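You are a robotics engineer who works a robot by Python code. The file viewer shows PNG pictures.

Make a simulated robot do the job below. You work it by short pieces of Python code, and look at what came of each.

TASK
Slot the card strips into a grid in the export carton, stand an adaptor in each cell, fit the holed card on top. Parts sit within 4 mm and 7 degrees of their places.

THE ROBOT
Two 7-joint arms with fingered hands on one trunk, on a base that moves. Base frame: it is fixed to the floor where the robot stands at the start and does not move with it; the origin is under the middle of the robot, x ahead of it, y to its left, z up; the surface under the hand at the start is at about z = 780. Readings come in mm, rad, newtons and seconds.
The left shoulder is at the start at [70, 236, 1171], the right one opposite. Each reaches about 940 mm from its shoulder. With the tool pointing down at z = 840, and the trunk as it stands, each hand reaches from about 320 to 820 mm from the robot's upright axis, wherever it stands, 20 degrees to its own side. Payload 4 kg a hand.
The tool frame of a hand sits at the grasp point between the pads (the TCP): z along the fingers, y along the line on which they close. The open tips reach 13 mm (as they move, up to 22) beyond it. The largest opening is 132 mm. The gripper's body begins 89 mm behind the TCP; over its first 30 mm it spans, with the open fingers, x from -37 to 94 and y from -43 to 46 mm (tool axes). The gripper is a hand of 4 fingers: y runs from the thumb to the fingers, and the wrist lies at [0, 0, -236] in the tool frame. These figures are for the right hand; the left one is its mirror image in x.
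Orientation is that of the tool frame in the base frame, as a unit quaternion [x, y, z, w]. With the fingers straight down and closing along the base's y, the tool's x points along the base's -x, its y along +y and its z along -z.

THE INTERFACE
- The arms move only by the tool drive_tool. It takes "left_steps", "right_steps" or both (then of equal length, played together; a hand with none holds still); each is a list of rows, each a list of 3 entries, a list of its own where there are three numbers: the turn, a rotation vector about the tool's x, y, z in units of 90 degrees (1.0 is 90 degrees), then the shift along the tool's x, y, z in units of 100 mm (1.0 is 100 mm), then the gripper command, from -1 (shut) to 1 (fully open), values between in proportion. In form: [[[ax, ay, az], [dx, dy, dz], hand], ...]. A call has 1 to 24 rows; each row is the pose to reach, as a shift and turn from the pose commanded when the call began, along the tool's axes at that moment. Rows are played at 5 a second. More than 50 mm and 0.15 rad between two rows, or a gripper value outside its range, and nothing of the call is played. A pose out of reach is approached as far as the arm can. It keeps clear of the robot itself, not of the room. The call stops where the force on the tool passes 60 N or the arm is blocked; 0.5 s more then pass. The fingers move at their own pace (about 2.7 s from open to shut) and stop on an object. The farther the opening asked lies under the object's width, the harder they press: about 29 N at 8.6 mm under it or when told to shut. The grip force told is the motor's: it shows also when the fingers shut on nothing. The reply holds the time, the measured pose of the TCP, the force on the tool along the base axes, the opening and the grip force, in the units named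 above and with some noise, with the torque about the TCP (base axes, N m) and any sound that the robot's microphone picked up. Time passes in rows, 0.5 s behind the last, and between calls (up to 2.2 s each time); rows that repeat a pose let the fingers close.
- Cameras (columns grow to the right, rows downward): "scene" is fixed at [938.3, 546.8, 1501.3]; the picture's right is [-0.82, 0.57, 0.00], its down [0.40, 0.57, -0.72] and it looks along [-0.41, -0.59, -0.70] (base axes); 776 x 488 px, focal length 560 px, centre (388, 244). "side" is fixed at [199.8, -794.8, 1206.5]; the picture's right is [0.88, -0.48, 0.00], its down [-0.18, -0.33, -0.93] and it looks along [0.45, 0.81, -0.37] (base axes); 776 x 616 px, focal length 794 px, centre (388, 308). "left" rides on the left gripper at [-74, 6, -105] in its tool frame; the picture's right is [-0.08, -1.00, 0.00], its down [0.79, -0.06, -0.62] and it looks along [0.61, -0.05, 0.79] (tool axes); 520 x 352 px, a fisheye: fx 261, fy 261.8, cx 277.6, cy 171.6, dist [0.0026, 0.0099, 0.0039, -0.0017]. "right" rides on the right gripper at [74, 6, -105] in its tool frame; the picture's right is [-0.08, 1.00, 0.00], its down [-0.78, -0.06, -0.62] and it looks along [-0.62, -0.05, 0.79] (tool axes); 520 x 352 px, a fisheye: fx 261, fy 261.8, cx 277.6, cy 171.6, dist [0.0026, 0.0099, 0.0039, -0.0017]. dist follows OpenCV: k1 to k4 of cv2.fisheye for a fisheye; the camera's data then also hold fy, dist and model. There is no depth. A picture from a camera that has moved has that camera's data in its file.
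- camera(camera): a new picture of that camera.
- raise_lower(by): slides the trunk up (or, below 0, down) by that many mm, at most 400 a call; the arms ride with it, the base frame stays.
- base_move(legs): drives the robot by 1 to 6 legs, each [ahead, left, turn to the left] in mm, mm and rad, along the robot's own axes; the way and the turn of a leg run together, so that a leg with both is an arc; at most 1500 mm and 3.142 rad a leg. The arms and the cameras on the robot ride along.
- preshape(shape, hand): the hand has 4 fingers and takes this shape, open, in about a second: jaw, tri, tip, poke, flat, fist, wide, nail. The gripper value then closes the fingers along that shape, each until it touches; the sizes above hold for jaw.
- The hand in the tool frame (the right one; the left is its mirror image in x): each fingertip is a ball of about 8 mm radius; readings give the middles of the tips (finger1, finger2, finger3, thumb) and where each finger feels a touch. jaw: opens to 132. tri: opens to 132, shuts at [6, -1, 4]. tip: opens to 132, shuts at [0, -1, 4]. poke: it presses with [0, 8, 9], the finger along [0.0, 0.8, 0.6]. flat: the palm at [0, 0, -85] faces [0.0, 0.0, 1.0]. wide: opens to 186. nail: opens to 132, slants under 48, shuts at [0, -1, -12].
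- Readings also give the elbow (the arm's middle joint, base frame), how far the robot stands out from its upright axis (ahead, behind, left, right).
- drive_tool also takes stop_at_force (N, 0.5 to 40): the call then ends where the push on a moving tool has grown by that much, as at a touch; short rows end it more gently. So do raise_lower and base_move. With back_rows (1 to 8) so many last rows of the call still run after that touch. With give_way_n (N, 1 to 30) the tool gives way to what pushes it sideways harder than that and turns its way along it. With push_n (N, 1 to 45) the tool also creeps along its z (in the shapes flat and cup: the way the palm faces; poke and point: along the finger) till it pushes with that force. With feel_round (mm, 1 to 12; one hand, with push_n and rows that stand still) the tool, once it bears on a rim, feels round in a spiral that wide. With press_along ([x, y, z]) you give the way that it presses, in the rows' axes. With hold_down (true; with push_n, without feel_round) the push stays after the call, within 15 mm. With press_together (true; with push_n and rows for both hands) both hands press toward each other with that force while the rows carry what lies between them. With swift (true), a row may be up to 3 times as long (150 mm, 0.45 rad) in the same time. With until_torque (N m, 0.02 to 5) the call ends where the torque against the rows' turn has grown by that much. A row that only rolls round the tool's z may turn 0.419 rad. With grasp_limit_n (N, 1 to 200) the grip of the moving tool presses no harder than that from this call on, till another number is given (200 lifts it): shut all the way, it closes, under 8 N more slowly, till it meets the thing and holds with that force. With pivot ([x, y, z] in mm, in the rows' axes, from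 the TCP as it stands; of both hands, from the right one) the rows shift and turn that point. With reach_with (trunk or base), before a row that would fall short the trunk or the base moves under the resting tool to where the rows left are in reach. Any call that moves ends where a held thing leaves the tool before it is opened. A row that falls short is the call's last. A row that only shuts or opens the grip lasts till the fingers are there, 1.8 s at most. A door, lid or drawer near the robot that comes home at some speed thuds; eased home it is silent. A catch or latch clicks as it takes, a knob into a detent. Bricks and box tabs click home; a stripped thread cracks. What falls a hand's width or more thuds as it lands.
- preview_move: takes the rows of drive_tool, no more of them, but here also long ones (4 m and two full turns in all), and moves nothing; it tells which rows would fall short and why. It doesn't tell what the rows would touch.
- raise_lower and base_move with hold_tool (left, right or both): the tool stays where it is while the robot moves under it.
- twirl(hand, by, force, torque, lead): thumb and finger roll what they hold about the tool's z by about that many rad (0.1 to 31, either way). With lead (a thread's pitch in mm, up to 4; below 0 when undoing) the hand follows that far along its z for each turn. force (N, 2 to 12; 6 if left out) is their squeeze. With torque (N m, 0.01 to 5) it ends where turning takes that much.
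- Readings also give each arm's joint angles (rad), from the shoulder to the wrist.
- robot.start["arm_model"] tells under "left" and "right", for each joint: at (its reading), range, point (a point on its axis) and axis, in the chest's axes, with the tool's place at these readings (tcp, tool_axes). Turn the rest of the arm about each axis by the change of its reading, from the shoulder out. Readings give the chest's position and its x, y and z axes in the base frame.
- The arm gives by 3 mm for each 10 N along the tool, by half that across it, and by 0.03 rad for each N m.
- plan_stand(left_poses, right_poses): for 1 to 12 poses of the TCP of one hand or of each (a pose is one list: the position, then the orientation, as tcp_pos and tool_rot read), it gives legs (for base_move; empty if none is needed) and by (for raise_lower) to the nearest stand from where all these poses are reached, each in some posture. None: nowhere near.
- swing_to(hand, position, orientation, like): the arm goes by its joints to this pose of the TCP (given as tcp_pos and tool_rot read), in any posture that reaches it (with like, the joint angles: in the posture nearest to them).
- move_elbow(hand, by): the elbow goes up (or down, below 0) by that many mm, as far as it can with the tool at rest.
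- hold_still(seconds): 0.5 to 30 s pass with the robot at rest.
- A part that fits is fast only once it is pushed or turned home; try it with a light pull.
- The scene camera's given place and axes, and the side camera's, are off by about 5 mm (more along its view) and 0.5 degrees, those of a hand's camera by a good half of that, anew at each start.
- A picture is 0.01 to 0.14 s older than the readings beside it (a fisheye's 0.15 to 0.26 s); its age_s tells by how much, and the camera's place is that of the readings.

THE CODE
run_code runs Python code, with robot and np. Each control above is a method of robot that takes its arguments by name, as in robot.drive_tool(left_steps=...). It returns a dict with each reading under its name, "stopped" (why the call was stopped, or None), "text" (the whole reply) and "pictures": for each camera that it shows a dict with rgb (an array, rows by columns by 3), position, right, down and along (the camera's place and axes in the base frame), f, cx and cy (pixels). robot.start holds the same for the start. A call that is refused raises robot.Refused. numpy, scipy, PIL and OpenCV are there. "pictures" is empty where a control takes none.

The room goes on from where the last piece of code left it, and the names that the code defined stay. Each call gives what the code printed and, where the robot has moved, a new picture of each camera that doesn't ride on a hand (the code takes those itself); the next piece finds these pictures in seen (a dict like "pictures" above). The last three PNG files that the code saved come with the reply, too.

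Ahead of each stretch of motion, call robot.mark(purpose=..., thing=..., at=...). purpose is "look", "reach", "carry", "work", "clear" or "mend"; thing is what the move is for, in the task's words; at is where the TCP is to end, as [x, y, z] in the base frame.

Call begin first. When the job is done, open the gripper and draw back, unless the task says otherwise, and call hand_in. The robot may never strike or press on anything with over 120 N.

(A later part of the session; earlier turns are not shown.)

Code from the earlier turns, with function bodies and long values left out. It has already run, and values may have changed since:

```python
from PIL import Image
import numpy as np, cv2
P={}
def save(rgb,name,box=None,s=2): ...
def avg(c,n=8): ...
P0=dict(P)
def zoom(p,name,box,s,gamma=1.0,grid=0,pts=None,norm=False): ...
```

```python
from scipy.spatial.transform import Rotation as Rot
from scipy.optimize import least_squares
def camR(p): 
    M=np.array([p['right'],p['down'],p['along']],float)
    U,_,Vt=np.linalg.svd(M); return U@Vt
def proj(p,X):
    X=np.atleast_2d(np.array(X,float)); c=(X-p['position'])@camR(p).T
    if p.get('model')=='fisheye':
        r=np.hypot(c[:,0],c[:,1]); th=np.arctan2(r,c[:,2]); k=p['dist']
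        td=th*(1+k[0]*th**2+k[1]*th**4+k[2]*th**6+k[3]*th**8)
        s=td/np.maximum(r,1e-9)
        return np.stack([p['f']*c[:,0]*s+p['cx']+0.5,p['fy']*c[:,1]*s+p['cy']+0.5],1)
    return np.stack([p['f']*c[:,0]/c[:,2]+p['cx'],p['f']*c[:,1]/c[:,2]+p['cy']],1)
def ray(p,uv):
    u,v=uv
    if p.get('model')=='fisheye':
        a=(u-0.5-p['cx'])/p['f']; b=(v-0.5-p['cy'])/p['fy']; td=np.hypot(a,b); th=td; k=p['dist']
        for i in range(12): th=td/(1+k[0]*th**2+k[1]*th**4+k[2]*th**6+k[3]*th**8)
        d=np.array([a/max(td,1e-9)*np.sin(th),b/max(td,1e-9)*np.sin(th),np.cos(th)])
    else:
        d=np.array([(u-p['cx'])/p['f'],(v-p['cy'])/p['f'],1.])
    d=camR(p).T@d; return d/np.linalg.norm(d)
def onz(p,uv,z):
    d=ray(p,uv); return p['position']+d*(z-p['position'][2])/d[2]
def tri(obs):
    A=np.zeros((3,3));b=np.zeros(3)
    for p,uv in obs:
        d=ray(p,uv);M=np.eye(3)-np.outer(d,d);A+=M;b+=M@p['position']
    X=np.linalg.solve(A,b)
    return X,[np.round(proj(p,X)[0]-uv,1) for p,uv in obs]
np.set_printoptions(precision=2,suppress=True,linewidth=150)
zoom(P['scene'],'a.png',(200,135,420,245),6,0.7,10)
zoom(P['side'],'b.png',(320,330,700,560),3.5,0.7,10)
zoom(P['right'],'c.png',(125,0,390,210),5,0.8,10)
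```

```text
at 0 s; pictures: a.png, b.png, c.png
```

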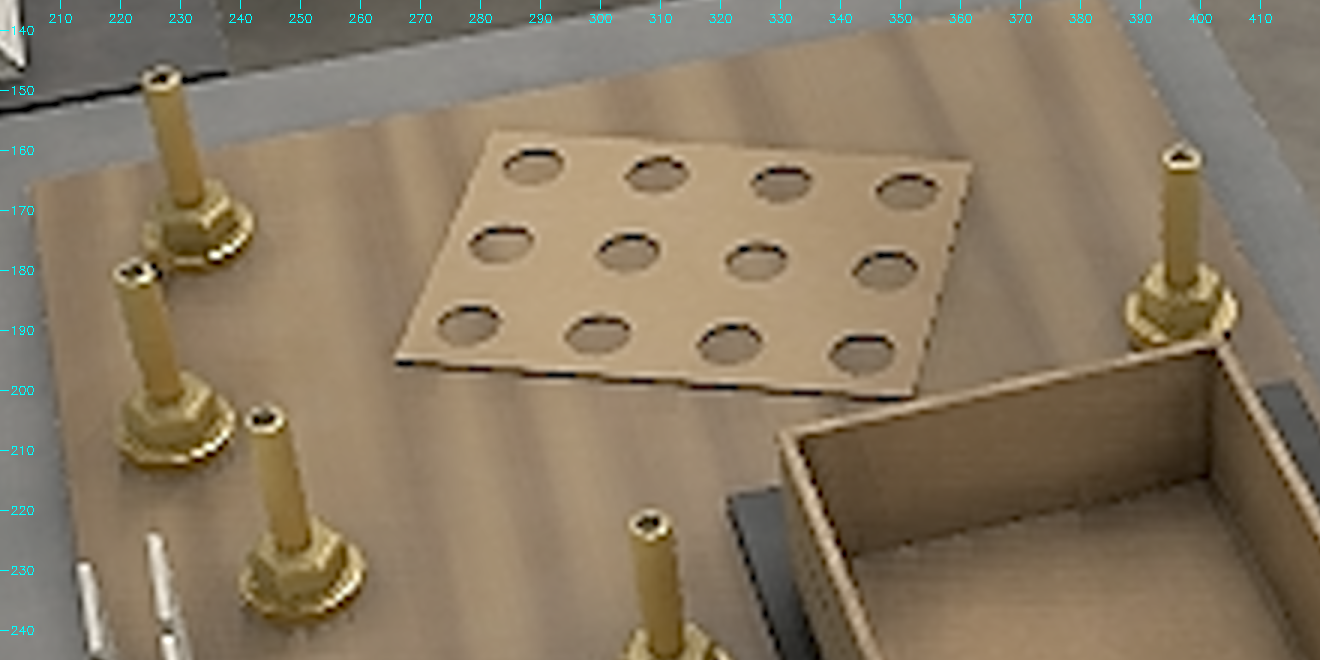

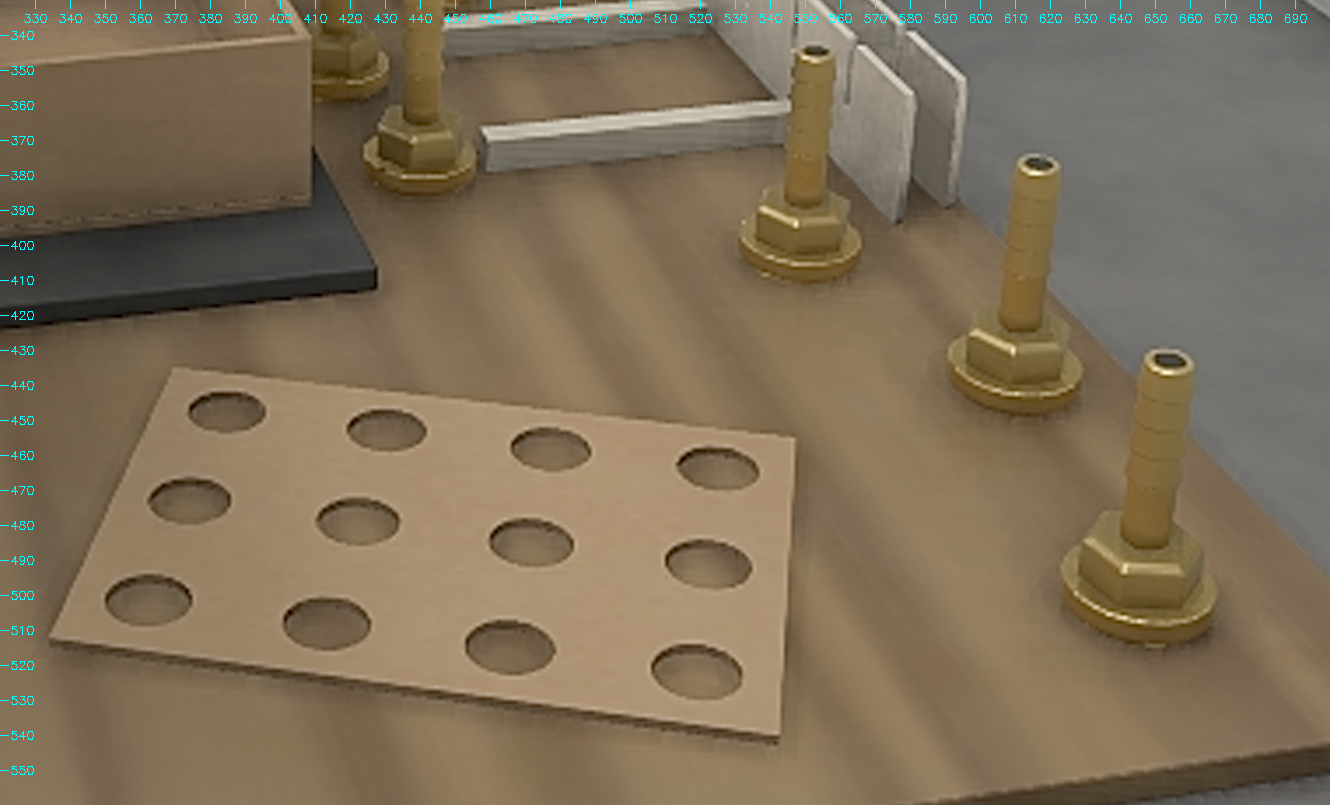

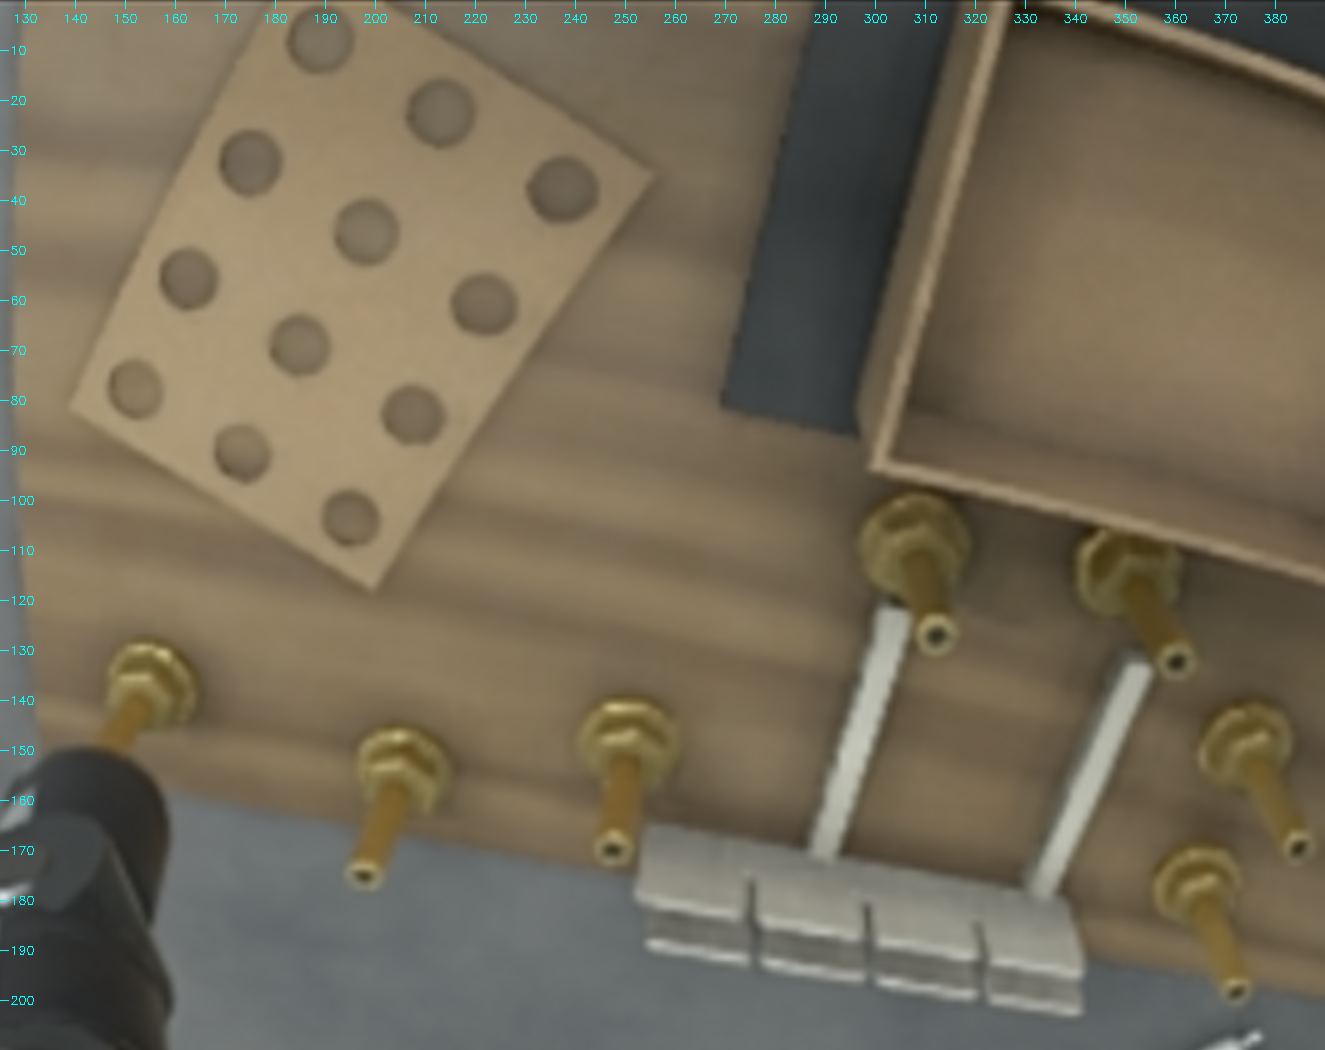

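```python
obs={
'A1':dict(scene=(227.1,148.0),side=(653.1,432.9)),
'A2':dict(scene=(222.6,180.3),side=(616.6,376.6),right=(198,174.8)),
'A3':dict(scene=(244,204.9),side=(552.9,344.6),right=(247.6,169.8)),
'A4':dict(scene=(308.2,222.2),side=(441.2,323.2),right=(312.4,127)),
'A5':dict(scene=(323.4,250.5),side=(416.6,300.4),right=(360.4,132.2)),
'A6':dict(scene=(297.6,291.1),side=(445.4,277.4),right=(384.8,169.2)),
'A7':dict(scene=(254,305.3),side=(492.4,271.8),right=(372.2,198)),
'A8':dict(scene=(296,367.4),side=(439,246.2)),
'A9':dict(scene=(285.1,419.7),side=(443.6,231.4)),
'A10':dict(scene=(376,387.2),side=(367.6,238.6)),
'A11':dict(scene=(411.1,282.9),side=(312.2,277),right=(446.9,87.6)),
'A12':dict(scene=(396.9,161.1),side=(270,389.6)),
'c1':dict(scene=(282.5,156.8),side=(542.6,540),right=(138.6,81.4)),
'c2':dict(scene=(362,162),side=(334.3,512)),
'c3':dict(scene=(352.3,200.8),side=(369.4,435.1),right=(256.2,35.2)),
'c4':dict(scene=(265.8,194.8),side=(547.4,455.1),right=(200,118.2)),
'k1':dict(scene=(330,207),side=(408.8,341),right=(298.6,94)),
'k2':dict(scene=(403.3,191.6),side=(279.5,353.3),left=(497,80)),
'k3':dict(scene=(441.8,259.6),side=(264.2,292.2),right=(445.2,40.9),left=(403,9)),
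'k4':dict(scene=(358.6,280.4),side=(373.3,283.8),right=(410.6,122.9)),
'm3':dict(scene=(310+1215/8,180+846/8),side=(230+49/6,275+350/6),right=(260+1172/6.5,122/6.5),left=(903/2.5,50/2.5)),
'm1':dict(scene=(310+89/8,180+302/8),side=(230+1187/6,275+788/6),right=(260+60/6.5,527/6.5)),
'm2':dict(scene=(310+845/8,180+146/8),side=(230+98/6,275+903/6),left=(1187/2.5,242/2.5)),
}
# card holes
hs=[[(533,166),(657,174),(781,183),(907,191)],[(501,244),(628,252),(756,261),(885,270)],[(469,325),(597,334),(729,344),(862,354)]]
hd=[[(697,672),(510,647),(327,623),(149,599)],[(708,564),(531,542),(358,521),(190,500)],[(718,468),(551,449),(386,430),(227,412)]]
hr=[[(135,389),(188,279),(251,163),(320,40)],[(242,453),(300,345),(367,232),(441,113)],[(351,518),(413,415),(484,304),(563,189)]]
for i in range(3):
    for j in range(4):
        obs[f'h{i}{j}']=dict(scene=(200+hs[i][j][0]/6,135+hs[i][j][1]/6),side=(320+hd[i][j][0]/3.5,330+hd[i][j][1]/3.5),right=(125+hr[i][j][0]/5,hr[i][j][1]/5))
IMG={c:(c,P0[c]) for c in P0}   # image name -> (camera, picture)
cams=['scene','side','left','right']
CORR={c:np.zeros(6) for c in cams}
def corr(p,c,x=None):
    x=CORR[c] if x is None else x
    R=camR(p); q=dict(p)
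    q['position']=p['position']+R.T@x[:3]
    R2=Rot.from_rotvec(x[3:]).as_matrix()@R
    q['right'],q['down'],q['along']=R2
    return q
def bundle(extra=None,verbose=True):
    names=list(obs)
    X0=np.array([tri([(corr(IMG[i][1],IMG[i][0]),uv) for i,uv in obs[n].items()])[0] for n in names])
    ims=list(IMG); hand=[i for i in ims if IMG[i][0] in('left','right')]
    byim={i:([k for k,n in enumerate(names) if i in obs[n]],np.array([obs[n][i] for n in names if i in obs[n]])) for i in ims}
    def f(x):
        r=[];C=x[:24].reshape(4,6);H=x[24:24+6*len(hand)].reshape(-1,6);X=x[24+6*len(hand):].reshape(-1,3)
        for k,c in enumerate(cams):
            s=1 if k<2 else 0.55
            r+=list(C[k,:3]/(np.array([3.5,3.5,6])*s))+list(C[k,3:]/(0.006*s))
        for h in H: r+=list(h[:3]/0.4)+list(h[3:]/0.0012)
        for i in ims:
            c,p=IMG[i]; idx,uv=byim[i]
            if not idx: continue
            xx=C[cams.index(c)]+(H[hand.index(i)] if i in hand else 0)
            r+=list(((proj(corr(p,c,xx),X[idx])-uv)/0.35).ravel())
        D=dict(zip(names,X))
        zs=np.array([D[n][2] for n in names if n[0]=='A' and n[1:].isdigit()]); r+=list((zs-zs.mean())/0.15)
        zs=np.array([D[n][2] for n in names if n[0] in 'hc' and n[1:].isdigit()]); r+=list((zs-zs.mean())/0.15)
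        zs=np.array([D[n][2] for n in names if n[0] in 'k' and n[1:].isdigit()]); r+=list((zs-zs.mean())/0.15)
        if extra: r+=extra(D)
        return np.array(r)
    x0=np.concatenate([np.concatenate([CORR[c] for c in cams]),np.zeros(6*len(hand)),X0.ravel()])
    s=least_squares(f,x0,loss='soft_l1',f_scale=2,x_scale='jac')
    for k,c in enumerate(cams): CORR[c]=s.x[6*k:6*k+6]
    D=dict(zip(names,s.x[24+6*len(hand):].reshape(-1,3)))
    if verbose:
        print('cost',s.cost,len(s.fun))
        for c in cams: print(c,CORR[c][:3],np.degrees(CORR[c][3:]))
        for n in names: print(n,D[n],{i:np.round(proj(corr(IMG[i][1],IMG[i][0]),D[n])[0]-uv,1).tolist() for i,uv in obs[n].items()})
    return D
D=bundle()
```

```text
cost 29.997492979958167 270
scene [ 3.9  -0.05 -9.21] [ 0.3   0.31 -0.15]
side [ 1.08 -0.53  4.85] [-0.09 -0.28 -0.15]
left [ 0.68  0.76 -0.43] [ 0.22 -0.   -0.17]
right [-0.55 -0.27  4.04] [ 0.04  0.05 -0.  ]
A1 [ 678.37 -394.14  862.51] {'scene': [-0.0, -0.0], 'side': [-0.0, 0.0]}
A2 [ 726.84 -301.7   862.52] {'scene': [-0.2, -0.0], 'side': [-0.1, 0.2], 'right': [-0.0, 0.2]}
A3 [ 722.78 -213.82  862.5 ] {'scene': [0.1, -0.2], 'side': [0.1, 0.0], 'right': [0.2, 0.0]}
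A4 [ 651.91 -108.08  862.52] {'scene': [0.1, 0.0], 'side': [-0.0, 0.1], 'right': [-0.1, 0.1]}
A5 [664.58 -34.01 862.5 ] {'scene': [0.1, -0.0], 'side': [-0.0, -0.0], 'right': [-0.1, 0.1]}
A6 [739.82  18.77 862.48] {'scene': [0.1, -0.1], 'side': [-0.1, -0.1], 'right': [-0.1, 0.3]}
A7 [805.95   6.41 862.51] {'scene': [0.1, -0.0], 'side': [0.2, 0.0], 'right': [0.1, -0.1]}
A8 [805.55 137.02 862.51] {'scene': [-0.1, -0.0], 'side': [-0.1, 0.0]}
A9 [852.45 196.96 862.54] {'scene': [0.0, 0.1], 'side': [0.0, 0.3]}
A10 [733.91 223.24 862.47] {'scene': [-0.0, -0.1], 'side': [-0.0, -0.3]}
A11 [589.44 103.81 862.52] {'scene': [0.0, 0.0], 'side': [-0.3, 0.1], 'right': [-0.3, 0.4]}
A12 [ 427.16 -164.22  862.51] {'scene': [-0.2, 0.1], 'side': [-0.1, -0.0]}
c1 [ 566.68 -393.96  795.74] {'scene': [-0.3, -0.3], 'side': [-0.1, 0.1], 'right': [0.2, 0.1]}
c2 [ 436.61 -278.62  795.73] {'scene': [-0.1, 0.0], 'side': [-0.0, 0.0]}
c3 [ 521.87 -181.51  795.72] {'scene': [-0.2, 0.3], 'side': [0.1, -0.3], 'right': [-0.3, -0.5]}
c4 [ 652.56 -296.81  795.69] {'scene': [-0.1, 0.0], 'side': [0.0, -0.3], 'right': [-0.2, -0.2]}
k1 [ 599.76 -125.67  859.15] {'scene': [-0.4, -0.2], 'side': [0.1, 0.0], 'right': [0.2, -0.3]}
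k2 [467.77 -86.34 859.09] {'scene': [-0.1, -0.4], 'side': [-0.1, -0.3], 'left': [-0.0, 0.2]}
k3 [517.57  88.9  859.21] {'scene': [-0.1, -0.3], 'side': [-0.4, 0.4], 'right': [-0.2, -0.1], 'left': [-0.0, -0.7]}
k4 [651.47  51.   859.17] {'scene': [-0.1, 0.2], 'side': [0.1, -0.1], 'right': [-0.1, -0.3]}
m3 [490.01 115.09 800.09] {'scene': [0.4, 0.6], 'side': [0.6, -0.0], 'right': [0.1, 0.0], 'left': [0.4, 0.8]}
m1 [ 598.08 -168.43  800.98] {'scene': [0.2, -0.1], 'side': [-0.1, 0.1], 'right': [-0.1, 0.5]}
m2 [ 418.59 -112.31  800.61] {'scene': [-0.2, 0.2], 'side': [0.1, -0.0], 'left': [-0.1, 0.5]}
h00 [ 564.99 -366.04  795.73] {'scene': [0.0, -0.0], 'side': [0.1, -0.0], 'right': [0.0, -0.1]}
h01 [ 531.58 -336.39  795.75] {'scene': [-0.1, 0.1], 'side': [-0.0, 0.1], 'right': [0.0, 0.0]}
h02 [ 498.2  -306.49  795.72] {'scene': [0.1, 0.1], 'side': [0.1, -0.1], 'right': [-0.1, -0.1]}
h03 [ 464.58 -276.86  795.77] {'scene': [-0.0, 0.2], 'side': [0.0, 0.1], 'right': [0.1, 0.0]}
h10 [ 594.75 -332.32  795.72] {'scene': [0.1, -0.1], 'side': [0.1, -0.0], 'right': [0.1, -0.1]}
h11 [ 561.12 -302.68  795.75] {'scene': [0.1, 0.0], 'side': [0.0, 0.1], 'right': [-0.0, 0.1]}
h12 [ 527.62 -272.92  795.73] {'scene': [0.1, 0.1], 'side': [0.1, -0.0], 'right': [-0.1, -0.0]}
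h13 [ 494.16 -243.33  795.75] {'scene': [0.1, 0.1], 'side': [0.1, 0.0], 'right': [-0.0, -0.0]}
h20 [ 624.32 -298.71  795.74] {'scene': [-0.1, -0.0], 'side': [-0.0, 0.0], 'right': [0.0, -0.0]}
h21 [ 590.88 -269.32  795.74] {'scene': [0.2, 0.0], 'side': [0.0, 0.0], 'right': [-0.0, 0.1]}
h22 [ 557.05 -239.47  795.73] {'scene': [0.3, -0.0], 'side': [0.1, 0.0], 'right': [-0.0, 0.1]}
h23 [ 523.64 -209.87  795.7 ] {'scene': [0.1, -0.1], 'side': [-0.1, -0.1], 'right': [-0.2, 0.2]}
at 0 s; pictures: none, as the robot has not moved
```

```python
def C(i): return corr(IMG[i][1],IMG[i][0])
sc,sd,rt=C('scene'),C('side'),C('right')
print('board corners')
print(tri([(sc,(190+677/3.5,110+84/3.5)),(sd,(248.5,608))]))
print(tri([(sc,(190+52/3.5,110+192/3.5)),(sd,(739,537))]))
print(tri([(sc,(190+1218/3.5,110+1078/3.5)),(sd,(220+33/5,220+283/5))]))
zoom(P['side'],'a.png',(505,290,610,400),11,0.8,10)
zoom(P['side'],'b.png',(255,245,365,300),12,0.8,10)
zoom(P['right'],'c.png',(240,150,355,215),11,0.9,10)
```

```text
board corners
(array([ 335.61, -345.73,  791.12]), [array([-0.,  0.]), array([-0.1, -0. ])])
(array([ 713.21, -465.7 ,  792.15]), [array([0.3, 0.1]), array([ 0.8, -0.3])])
(array([553.9 , 355.11, 791.9 ]), [array([ 0.3, -0.1]), array([0.3, 0.1])])
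at 0 s; pictures: a.png, b.png, c.png
```

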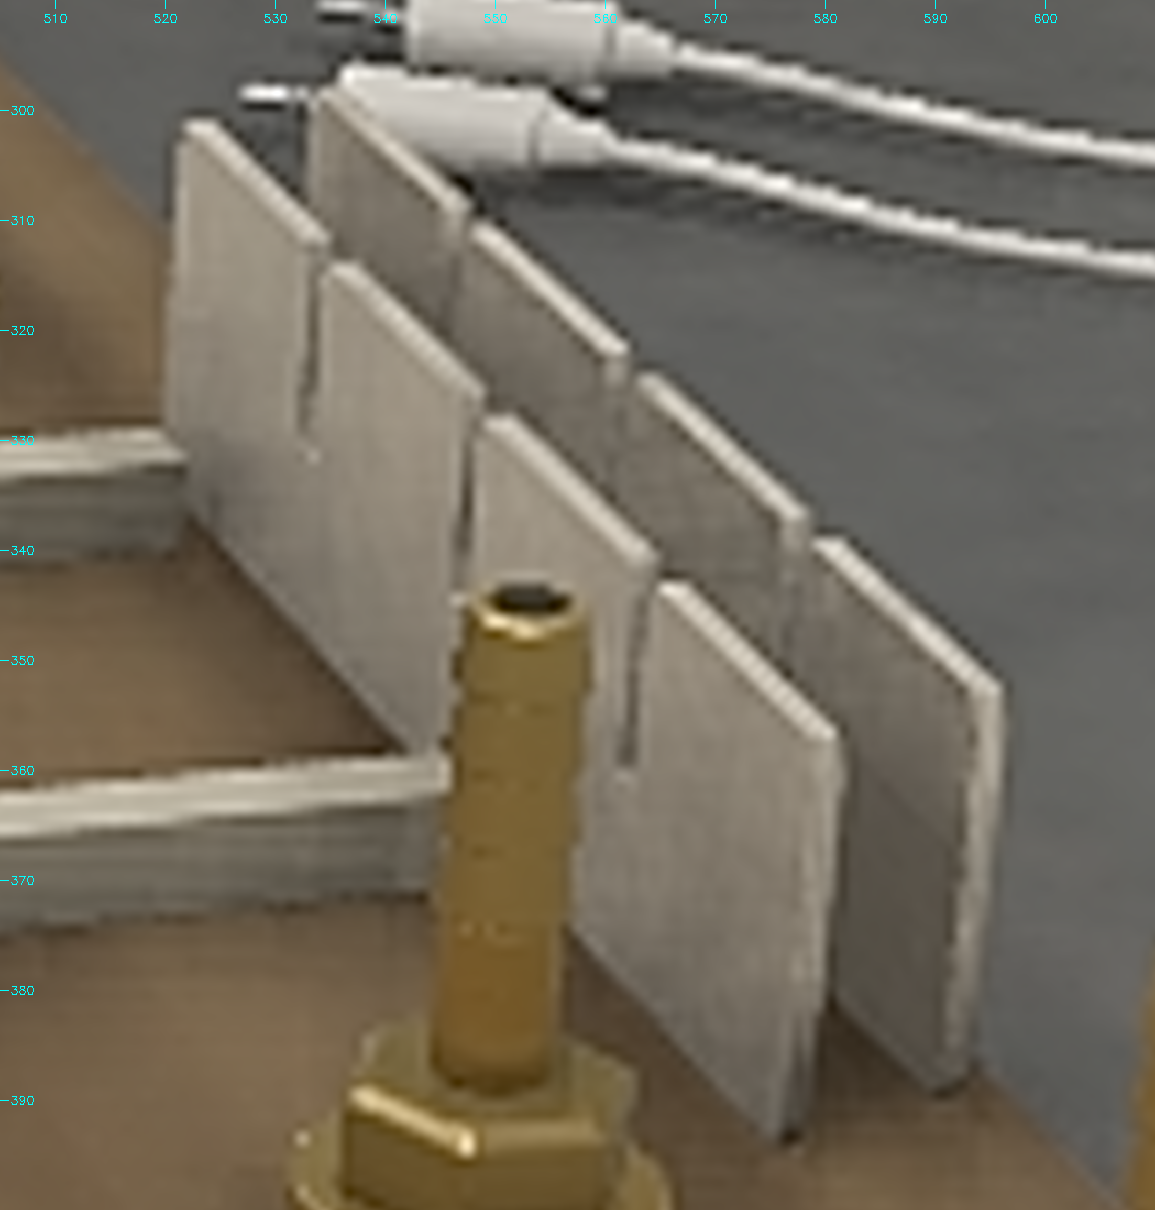

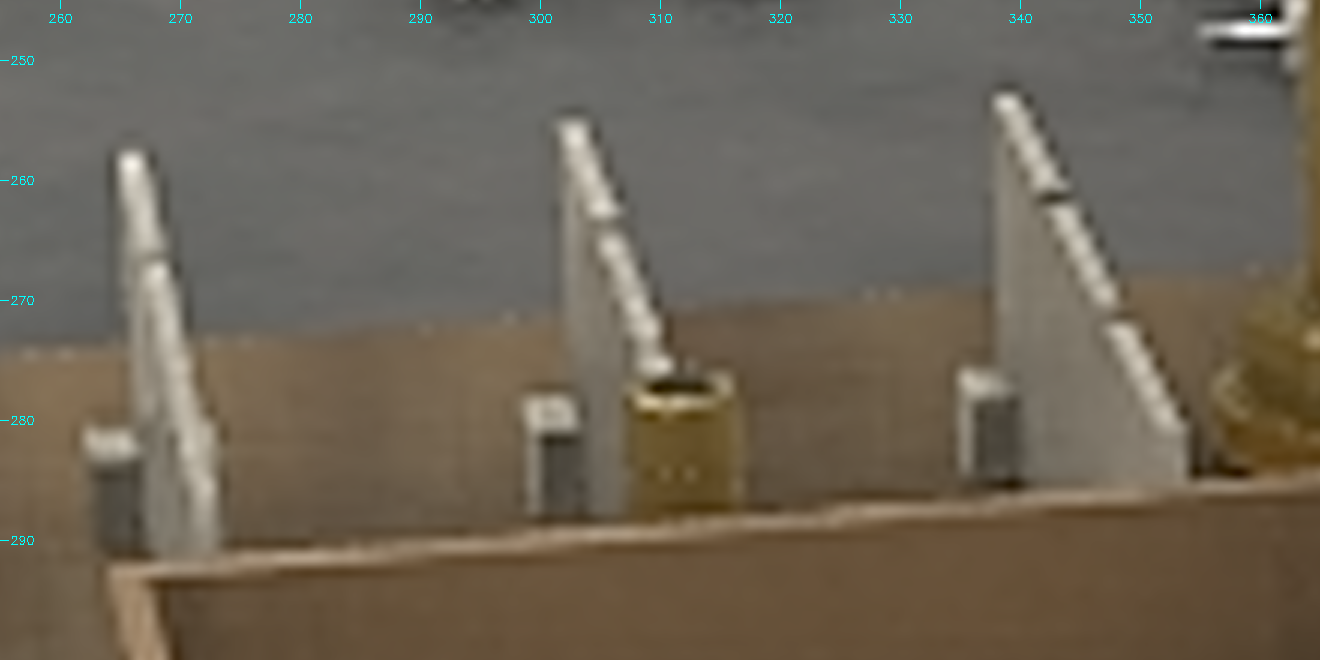

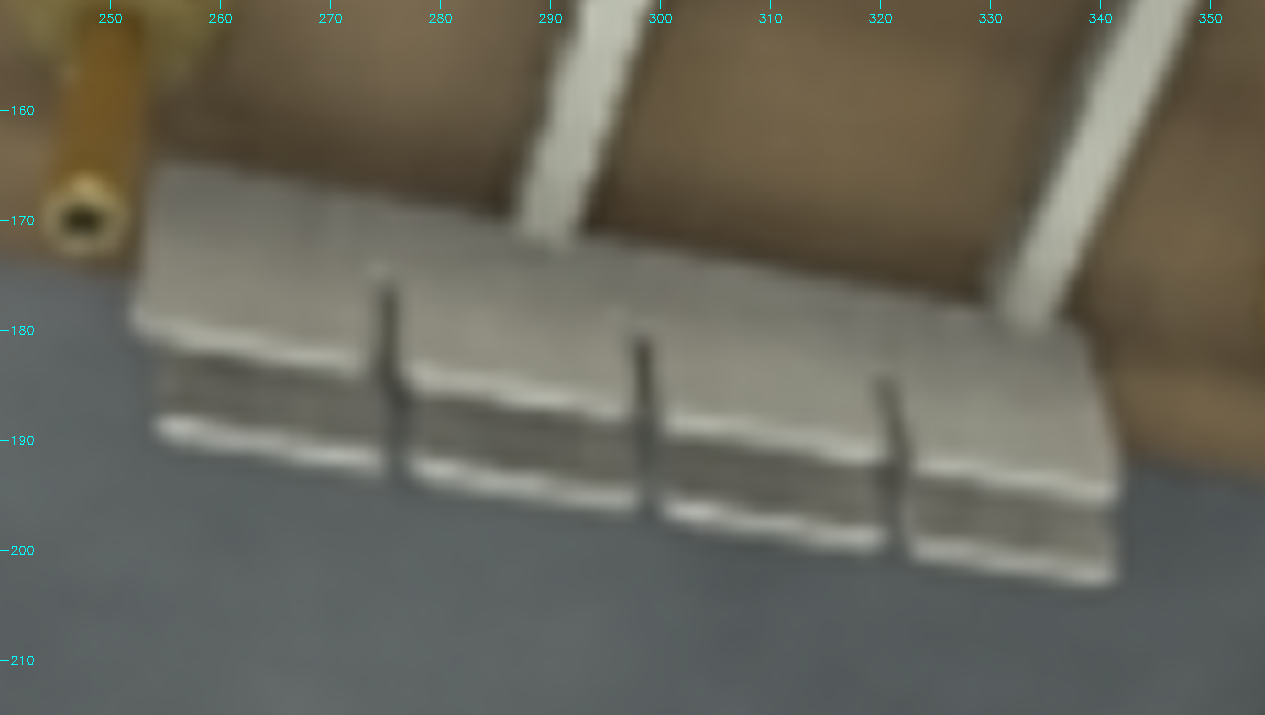

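```python
def S1(x,y): return (sc,(200+x/10,215+y/10))
def S2(x,y): return (sc,(370+x/10,295+y/10))
def D1(x,y): return (sd,(505+x/11,290+y/11))
def D2(x,y): return (sd,(255+x/12,245+y/12))
def R1(x,y): return (rt,(240+x/11,150+y/11))
def R2(x,y): return (rt,(400+x/9,20+y/9))
T={
'L1 top -y':[S1(258,88),D1(822,737),R1(133,322)],
'L1 top +y':[S1(362,803),D1(197,120),R1(1118,494)],
'L1 s1':[S1(279,248),D1(655,570),R1(388,374)],
'L1 s2':[S1(305,424),D1(485,405),R1(643,418)],
'L1 s3':[S1(334,615),D1(328,252),R1(895,460)],
'L1 bot -y':[D1(790,1143),R1(158,158)],
'L1 bot +y':[S1(422,965),R1(1075,322)],
'L2 top -y':[S1(140,137),D1(990,692),R1(153,426)],
'L2 top +y':[S1(243,862),D1(325,88),R1(1116,578)],
'L2 s1':[S1(163,298),D1(812,527),R1(396,466)],
'L2 s2':[S1(188,478),D1(633,365),R1(650,507)],
'L2 s3':[S1(216,672),D1(472,217),R1(897,547)],
'S1 +y':[S2(1148,792),D2(131,150),R2(998,638)],
'S2 +y':[S2(775,898),D2(573,118),R2(884,858)],
'S3 +y':[S2(392,1008),D2(1006,92),R2(760,1064)],
'S1 -y':[S2(805,106),D2(205,495)],
'S2 -y':[S2(460,192),R2(495,658)],
'S3 -y':[S2(117,278),D2(1175,428)],
'S1 s2':[S2(1030,553),D2(152,257),R2(888,567)],
'S2 s2':[S2(670,652),D2(607,224),R2(770,797)],
'S3 s2':[S2(298,755),D2(1055,197),R2(645,1018)],
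'S3 s1':[S2(200,498),D2(1113,315)],
'rail1 near':[S1(993,337),(sd,(430+140/5,260+541/5))],
'clip a':[(sc,(290+315/6,290+303/6)),(sd,(220+885/5,220+414/5))],
'clip b':[(sc,(290+103/6,290+357/6)),(sd,(220+1075/5,220+399/5))],
'clip d':[(sc,(290+236/6,290+893/6)),(sd,(220+952/5,220+234/5))],
}
TT={}
for k,v in T.items():
    TT[k],e=tri(v); print(k,TT[k],e)
for n,uv in [('L1 slot bottom',D1(627,770))]:
    pass
print('rails',[onz(*S1(*q),804) for q in [(993,337),(372,477),(1100,703),(433,860)]])
print('clipc',onz(sc,(290+474/6,290+825/6),806))
print('clips S',[onz(*S2(*q),806) for q in [(782,303),(1047,862),(452,393),(690,965),(110,490),(320,1070)]])
```

```text
L1 top -y [ 762.75 -213.58  838.52] [array([ 0. , -0.3]), array([0.3, 0.3]), array([0.3, 0. ])]
L1 top +y [815.3  -48.23 838.28] [array([0.1, 0.1]), array([ 0.1, -0.1]), array([-0.1, -0. ])]
L1 s1 [ 776.42 -173.14  838.34] [array([-0.2, -0.1]), array([ 0.2, -0.2]), array([ 0.1, -0.3])]
L1 s2 [ 789.52 -131.06  838.34] [array([-0.1, -0.1]), array([ 0.4, -0.1]), array([ 0.2, -0.3])]
L1 s3 [802.9  -88.06 838.29] [array([ 0. , -0.1]), array([ 0.4, -0.2]), array([ 0.1, -0.3])]
L1 bot -y [ 763.01 -213.46  793.7 ] [array([-0.3,  0.2]), array([-0.1,  0.2])]
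L1 bot +y [812.86 -49.03 795.09] [array([0.6, 0.2]), array([-0.3,  0.4])]
L2 top -y [ 784.99 -213.37  838.59] [array([-0. , -0.2]), array([0.4, 0.1]), array([ 0.3, -0.2])]
L2 top +y [835.34 -47.1  838.61] [array([0.2, 0.2]), array([ 0.3, -0.5]), array([-0.2, -0.2])]
L2 s1 [ 797.39 -173.3   838.33] [array([-0.2, -0.2]), array([0.2, 0.1]), array([ 0.3, -0.2])]
L2 s2 [ 810.38 -130.46  838.38] [array([-0.1, -0.1]), array([ 0.3, -0. ]), array([ 0.2, -0.2])]
L2 s3 [823.65 -87.31 838.36] [array([-0.2,  0. ]), array([ 0.1, -0.3]), array([-0. , -0.3])]
S1 +y [592.39 280.07 839.04] [array([0.1, 0.1]), array([-0.2, -0.3]), array([-0.3,  0. ])]
S2 +y [644.87 264.04 839.45] [array([0.3, 0.1]), array([-0.2, -0.3]), array([-0.4,  0.1])]
S3 +y [697.02 247.56 838.92] [array([0.3, 0. ]), array([-0.1, -0. ]), array([-0.2,  0.2])]
S1 -y [554.58 158.72 838.67] [array([-0.1,  0. ]), array([-0.1, -0. ])]
S2 -y [606.88 141.71 837.92] [array([ 0.3, -0. ]), array([-0.2,  0.2])]
S3 -y [659.32 125.64 838.58] [array([-0.1,  0. ]), array([-0.1, -0. ])]
S1 s2 [579.99 240.58 838.6 ] [array([-0.1,  0.1]), array([-0.1, -0.2]), array([-0.1, -0.1])]
S2 s2 [632.27 224.39 838.71] [array([-0.,  0.]), array([-0.1, -0. ]), array([-0.,  0.])]
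S3 s2 [684.81 207.98 838.37] [array([-0.1,  0. ]), array([ 0.1, -0. ]), array([ 0.1, -0.1])]
S3 s1 [671.32 165.06 838.29] [array([ 0., -0.]), array([0., 0.])]
rail1 near [ 672.73 -114.71  804.94] [array([0.3, 0. ]), array([ 0.4, -0.1])]
clip a [713.13  97.97 805.21] [array([-0.1,  0. ]), array([-0.1,  0. ])]
clip b [765.19  81.76 805.29] [array([-0.1, -0. ]), array([-0.1,  0. ])]
clip d [809.14 222.94 804.99] [array([ 0.1, -0. ]), array([ 0.1, -0. ])]
rails [array([ 672.77, -115.92,  804.  ]), array([ 777.5 , -147.22,  804.  ]), array([699.07, -29.21, 804.  ]), array([804.53, -61.52, 804.  ])]
clipc [757.63 239.84 806.  ]
clips S [array([563.43, 167.91, 806.  ]), array([594.89, 266.76, 806.  ]), array([615.72, 152.38, 806.  ]), array([646.99, 250.69, 806.  ]), array([668.82, 137.29, 806.  ]), array([699.29, 234.3 , 806.  ])]
at 0 s; pictures: none, as the robot has not moved
```

```python
import time
ang=np.radians(-17.3); U=np.array([np.cos(ang),np.sin(ang),0]); V=np.array([-np.sin(ang),np.cos(ang),0]); Z=np.array([0,0,1.])
def uv(X): return np.array([X@U,X@V,X[2]])
for q in [(390.5,122),(603,487),(102,172),(74,487)]: print(q,uv(onz(sc,q,781)))
for q in [(206,172),(199,615)]: print(q,uv(onz(sd,q,781)))
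for n in D:
    if n[0] in 'Akc': print(n,uv(D[n]))
for n in TT: print(n,uv(TT[n]))
# arm model
AM=robot.start['arm_model']
def fk(h,q,allp=False):
    m=AM[h]; R=np.eye(3); t=np.zeros(3); pts=[];axs=[]
    for i in range(7):
        a=np.array(m['axis'][i]); a=a/np.linalg.norm(a); p=np.array(m['point'][i])
        pts.append(R@p+t); axs.append(R@a)
        Ri=Rot.from_rotvec(a*(q[i]-m['at'][i])).as_matrix()
        t=t+R@(p-Ri@p); R=R@Ri
    T=R@np.array(m['tcp'])+t; Rt=R@np.array(m['tool_axes']).T
    return (T,Rt,np.array(pts),np.array(axs)) if allp else (T,Rt)
print(fk('right',robot.start['right_joint angles'],True))
def Rtool(yaw,lean=0,side=0):
    # yaw: heading of tool y in the base frame (deg); lean: turn about tool x; side: about tool y
    y=np.array([np.cos(np.radians(yaw)),np.sin(np.radians(yaw)),0]); z=np.array([0,0,-1.]); x=np.cross(y,z)
    return np.array([x,y,z]).T@Rot.from_euler('XY',[lean,side],degrees=True).as_matrix()
def quat(R): return Rot.from_matrix(R).as_quat().tolist()
rp=[[810,-130,830]+quat(Rtool(-17.3)),[678,-394,855]+quat(Rtool(90)),[559,-18,840]+quat(Rtool(90))]
lp=[[852,197,855]+quat(Rtool(-90)),[806,6,855]+quat(Rtool(-90)),[559,-18,840]+quat(Rtool(-107)),[559,-18,840]+quat(Rtool(163))]
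r=robot.plan_stand(left_poses=lp,right_poses=rp); print(r['text'])
```

```text
(390.5, 122) [ 388.08 -288.27  781.  ]
(603, 487) [385.65 609.99 781.  ]
(102, 172) [1033.15 -290.55  781.  ]
(74, 487) [1034.01  406.46  781.  ]
(206, 172) [ 387.95 1360.02  781.  ]
(199, 615) [ 387.32 -218.67  781.  ]
A1 [ 764.89 -174.58  862.51]
A2 [783.67 -71.91 862.52]
A3 [753.66  10.79 862.5 ]
A4 [654.55  90.67 862.52]
A5 [644.63 165.16 862.5 ]
A6 [700.77 237.93 862.48]
A7 [767.59 245.79 862.51]
A8 [728.36 370.37 862.51]
A9 [755.31 441.55 862.54]
A10 [634.32 431.39 862.47]
A11 [531.91 274.4  862.52]
A12 [456.67 -29.77 862.51]
c1 [ 658.2  -207.62  795.74]
c2 [ 499.72 -136.18  795.73]
c3 [552.24 -18.11 795.72]
c4 [711.3  -89.33 795.69]
k1 [610.    58.37 859.15]
k2 [472.28  56.67 859.09]
k3 [467.72 238.79 859.21]
k4 [606.83 242.43 859.17]
L1 top -y [791.76  22.91 838.52]
L1 top +y [792.75 196.4  838.28]
L1 s1 [792.78  65.58 838.34]
L1 s2 [792.78 109.65 838.34]
L1 s3 [792.77 154.69 838.29]
L1 bot -y [791.97  23.1  793.7 ]
L1 bot +y [790.67 194.92 795.09]
L2 top -y [812.93  29.72 838.59]
L2 top +y [811.56 203.44 838.61]
L2 s1 [812.85  71.67 838.33]
L2 s2 [812.51 116.43 838.38]
L2 s3 [812.36 161.57 838.36]
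S1 +y [482.3  443.56 839.04]
S2 +y [537.18 443.87 839.45]
S3 +y [591.87 443.64 838.92]
S1 -y [482.3  316.45 838.67]
S2 -y [537.28 315.77 837.92]
S3 -y [592.13 316.02 838.58]
S1 s2 [482.2  402.17 838.6 ]
S2 s2 [536.94 402.25 838.71]
S3 s2 [591.98 402.22 838.37]
S3 s1 [591.87 357.23 838.29]
rail1 near [676.41  90.53 804.94]
clip a [651.74 305.6  805.21]
clip b [706.26 305.61 805.29]
clip d [706.24 453.48 804.99]
(array([ 531.83, -150.15,  -69.41]), array([[-1.  , -0.  ,  0.01],
       [-0.  ,  1.  , -0.  ],
       [-0.01, -0.  , -1.  ]]), array([[  66.  , -162.8 ,    0.4 ],
       [  66.  , -236.1 ,    0.4 ],
       [ 133.33, -275.87,   69.29],
       [ 308.09, -342.81,  227.75],
       [ 485.67, -123.91,  225.8 ],
       [ 530.63, -149.85,  166.89],
       [ 530.91, -149.92,  111.89]]), array([[ 0.  , -1.  , -0.  ],
       [ 0.72,  0.  , -0.7 ],
       [ 0.65, -0.38,  0.66],
       [-0.51,  0.42,  0.75],
       [ 0.65, -0.38,  0.66],
       [ 0.5 ,  0.87,  0.  ],
       [ 0.01, -0.  , -1.  ]]))
legs: [[150.0, 150.0, 0.0], [0.0, 0.0, -0.262]]
by: -100.0
at 0 s; pictures: scene, side
```

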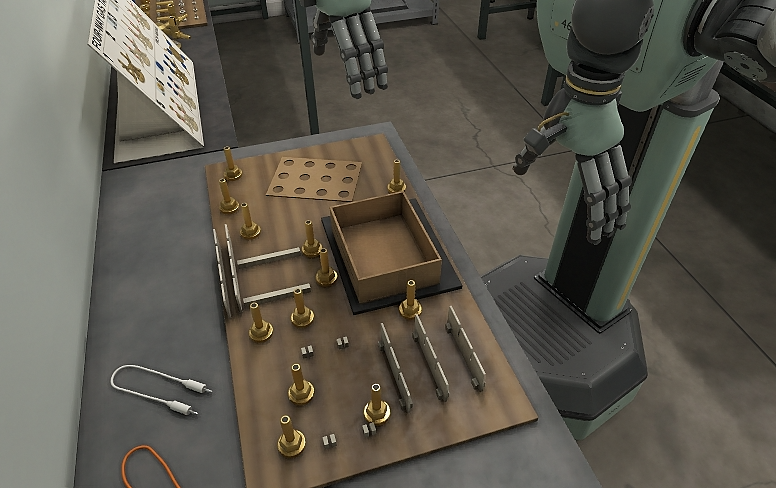

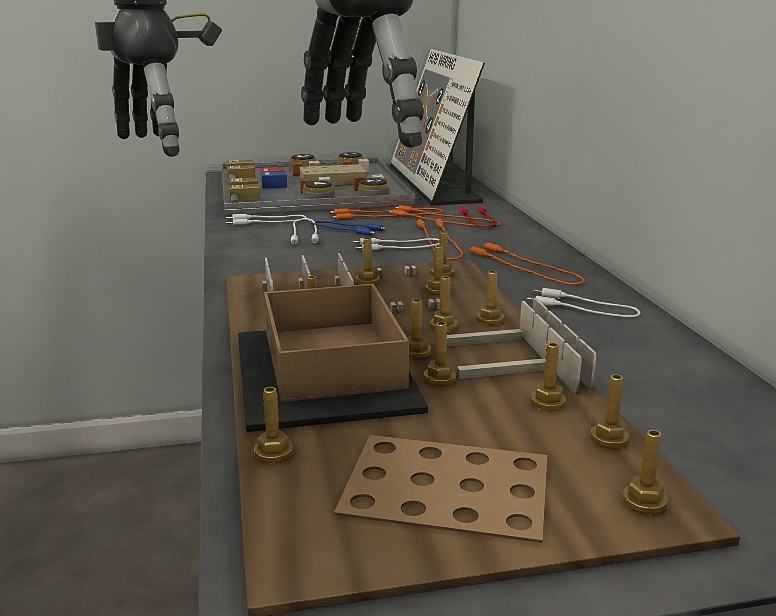

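```python
def W(u,v,z): return u*U+v*V+z*Z
HB=-17.3
def ik(h,pos,R,stand,q0=None,n=1):
    # stand: (u,v,heading deg,dz)
    c=W(stand[0],stand[1],1170+stand[3]); Rc=Rot.from_euler('z',stand[2],degrees=True).as_matrix()
    p=Rc.T@(pos-c); Rr=Rc.T@R
    rg=np.array(AM[h]['range']); mid=rg.mean(1); half=(rg[:,1]-rg[:,0])/2
    def f(q):
        T,Rt=fk(h,q)
        return np.concatenate([(T-p),300*Rot.from_matrix(Rt@Rr.T).as_rotvec(),0.3*((q-mid)/half)**5])
    best=None
    starts=[np.array(q0 if q0 is not None else AM[h]['at'])]
    if n>1:
        for a in (-2,0,2):
            q=starts[0].copy(); q[6]=a; starts.append(q)
    for q in starts:
        s=least_squares(f,np.clip(q,rg[:,0]+1e-3,rg[:,1]-1e-3),bounds=(rg[:,0],rg[:,1]),max_nfev=80)
        if best is None or s.cost<best.cost: best=s
    q=best.x; e=np.linalg.norm(best.fun[:6]); mg=np.minimum(q-rg[:,0],rg[:,1]-q)
    return q,e,mg
poses=[('left','S1',W(482,380,831),Rtool(HB+180)),('left','S3',W(592,380,831),Rtool(HB+180)),('left','Cm',W(539,104,842),Rtool(HB+270)),('left','Cm90',W(539,104,842),Rtool(HB+90)),('left','Cl',W(517,149,842),Rtool(HB+180)),
('left','A9',W(755,441,855),Rtool(HB+240)),('left','A7',W(768,246,855),Rtool(HB+240)),('left','cell',W(494,82,940),Rtool(HB+240)),
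('right','L1',W(793,110,830),Rtool(HB,-15)),('right','L1+',W(793,110,830),Rtool(HB,15)),('right','L2',W(813,116,830),Rtool(HB+180)),('right','L2b',W(813,116,830),Rtool(HB)),('right','A1',W(765,-175,855),Rtool(HB+120)),('right','A12',W(457,-30,855),Rtool(HB+120)),('right','cell',W(494,149,940),Rtool(HB+120))]
print(Rtool(HB,15)[:,2])
for st in [(70,140,HB,0),(70,140,HB,-100),(90,140,HB,0),(70,140,HB,80)]:
    print(st)
    for h,n,p,R in poses:
        q,e,mg=ik(h,p,R,st,n=2); print('  ',h,n,round(e,1),q,mg.argmin()+1,round(mg.min(),2))
```

```text
[-0.25  0.08 -0.97]
(70, 140, -17.3, 0)
   left S1 0.0 [ 1.94  0.86 -2.14  2.21 -1.2   0.03 -0.29] 5 0.26
   left S3 0.0 [ 1.89  0.69 -2.13  1.79 -1.18  0.17 -0.51] 5 0.28
   left Cm 0.0 [ 1.89  0.03 -2.03  1.68 -1.09  0.28  1.64] 5 0.37
   left Cm90 0.0 [ 1.9   0.03 -2.03  1.68 -1.09  0.28 -1.5 ] 5 0.37
   left Cl 0.0 [ 1.92  0.16 -2.04  1.86 -1.08  0.22  0.1 ] 5 0.38
   left A9 0.0 [ 1.77  0.35 -2.24  0.83 -1.24  0.54 -0.01] 5 0.23
   left A7 0.0 [ 1.73 -0.09 -2.36  0.6  -1.2   0.74  0.24] 3 0.21
   left cell 0.0 [ 2.16  0.01 -1.96  1.83 -1.05  0.48  1.3 ] 5 0.41
   right L1 0.0 [ 1.61 -0.05 -1.89  0.72 -1.2   0.07  2.39] 5 0.26
   right L1+ 71.4 [ 1.67 -0.23 -2.57  0.5  -1.01  1.04  2.54] 3 0.0
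   right L2 34.7 [ 1.64 -0.27 -2.57  0.41 -0.96  0.89 -0.57] 3 0.0
   right L2b 34.6 [ 1.64 -0.27 -2.57  0.41 -0.96  0.89  2.57] 3 0.0
   right A1 0.0 [ 1.75  0.3  -2.28  0.7  -1.25  0.61 -0.09] 5 0.22
   right A12 0.0 [ 2.    0.66 -2.1   2.3  -1.16  0.09  1.04] 4 0.22
   right cell 0.0 [ 2.17  0.14 -1.98  1.94 -1.06  0.45  1.27] 5 0.41
(70, 140, -17.3, -100)
   left S1 0.0 [ 2.28  0.84 -2.19  2.26 -1.23  0.31 -0.25] 5 0.23
   left S3 0.0 [ 2.17  0.66 -2.21  1.83 -1.22  0.38 -0.48] 5 0.25
   left Cm 0.0 [ 2.14  0.05 -2.01  1.73 -1.08  0.5   1.68] 5 0.39
   left Cm90 0.0 [ 2.14  0.05 -2.01  1.73 -1.07  0.51 -1.46] 5 0.39
   left Cl 0.0 [ 2.17  0.18 -2.01  1.9  -1.07  0.46  0.14] 5 0.39
   left A9 0.0 [ 1.97  0.29 -2.41  0.85 -1.29  0.76 -0.03] 3 0.16
   left A7 0.0 [ 1.93 -0.12 -2.51  0.67 -1.18  0.98  0.29] 3 0.05
   left cell 0.0 [ 2.38  0.03 -1.93  1.78 -1.06  0.73  1.26] 5 0.4
   right L1 0.0 [ 1.84 -0.06 -2.04  0.81 -1.23  0.32  2.49] 5 0.24
   right L1+ 73.2 [ 1.86 -0.22 -2.57  0.6  -1.07  1.15  2.53] 3 0.0
   right L2 35.1 [ 1.82 -0.27 -2.57  0.49 -1.04  1.   -0.6 ] 3 0.0
   right L2b 35.1 [ 1.82 -0.27 -2.57  0.49 -1.04  1.    2.54] 3 0.0
   right A1 0.0 [ 1.94  0.25 -2.48  0.72 -1.29  0.84 -0.1 ] 3 0.09
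   right A12 0.0 [ 2.3   0.67 -2.08  2.33 -1.17  0.39  1.07] 4 0.19
   right cell 0.0 [ 2.39  0.16 -1.95  1.89 -1.07  0.7   1.23] 5 0.39
(90, 140, -17.3, 0)
   left S1 0.0 [ 1.95  0.88 -2.14  2.28 -1.21  0.01 -0.24] 4 0.24
   left S3 0.0 [ 1.9   0.73 -2.13  1.87 -1.18  0.14 -0.47] 5 0.28
   left Cm 0.0 [ 1.9   0.04 -2.02  1.76 -1.09  0.25  1.7 ] 5 0.38
   left Cm90 0.0 [ 1.91  0.04 -2.02  1.76 -1.08  0.25 -1.44] 5 0.38
   left Cl 0.0 [ 1.92  0.17 -2.03  1.93 -1.08  0.2   0.16] 5 0.39
   left A9 0.0 [ 1.81  0.43 -2.21  1.01 -1.23  0.47  0.06] 5 0.24
   left A7 0.0 [ 1.77  0.02 -2.23  0.82 -1.21  0.59  0.32] 5 0.26
   left cell 0.0 [ 2.17  0.02 -1.94  1.89 -1.04  0.46  1.36] 2 0.42
   right L1 0.0 [ 1.63  0.03 -1.88  0.91 -1.2   0.03  2.49] 5 0.26
   right L1+ 58.4 [ 1.68 -0.24 -2.57  0.52 -1.04  1.06  2.53] 3 0.0
   right L2 21.5 [ 1.64 -0.28 -2.57  0.43 -0.99  0.91 -0.58] 3 0.0
   right L2b 21.5 [ 1.64 -0.28 -2.57  0.43 -0.99  0.91  2.56] 3 0.0
   right A1 0.0 [ 1.79  0.41 -2.23  0.91 -1.24  0.51 -0.  ] 5 0.23
   right A12 0.0 [ 2.    0.66 -2.1   2.36 -1.16  0.07  1.1 ] 4 0.15
   right cell 0.0 [ 2.18  0.15 -1.96  2.01 -1.05  0.43  1.33] 5 0.42
(70, 140, -17.3, 80)
   left S1 0.0 [ 1.66  0.86 -2.06  2.09 -1.17 -0.16 -0.38] 5 0.3
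   left S3 0.0 [ 1.65  0.69 -2.04  1.69 -1.15  0.02 -0.58] 5 0.32
   left Cm 0.0 [ 1.68  0.02 -2.03  1.58 -1.11  0.11  1.56] 5 0.35
   left Cm90 0.0 [ 1.68  0.02 -2.03  1.58 -1.11  0.11 -1.58] 5 0.36
   left Cl 0.0 [ 1.7   0.15 -2.04  1.77 -1.1   0.04  0.02] 5 0.36
   left A9 0.0 [ 1.59  0.32 -2.14  0.69 -1.2   0.44 -0.08] 5 0.26
   left A7 0.0 [ 1.56 -0.13 -2.43  0.47 -1.09  0.74  0.27] 3 0.14
   left cell 0.0 [ 1.96 -0.01 -1.99  1.8  -1.07  0.29  1.28] 2 0.39
   right L1 0.0 [ 1.39 -0.11 -1.65  0.47 -1.16 -0.17  2.13] 2 0.29
   right L1+ 77.7 [ 1.53 -0.23 -2.57  0.43 -0.94  0.96  2.56] 3 0.0
   right L2 42.4 [ 1.49 -0.27 -2.57  0.36 -0.88  0.8  -0.55] 3 0.0
   right L2b 42.3 [ 1.49 -0.27 -2.57  0.36 -0.88  0.8   2.59] 3 0.0
   right A1 0.0 [ 1.56  0.26 -2.21  0.53 -1.2   0.54 -0.15] 5 0.26
   right A12 0.0 [ 1.74  0.65 -2.09  2.2  -1.15 -0.12  0.96] 5 0.31
   right cell 0.0 [ 1.97  0.12 -2.01  1.92 -1.07  0.25  1.25] 5 0.4
at 0 s; pictures: none, as the robot has not moved
```

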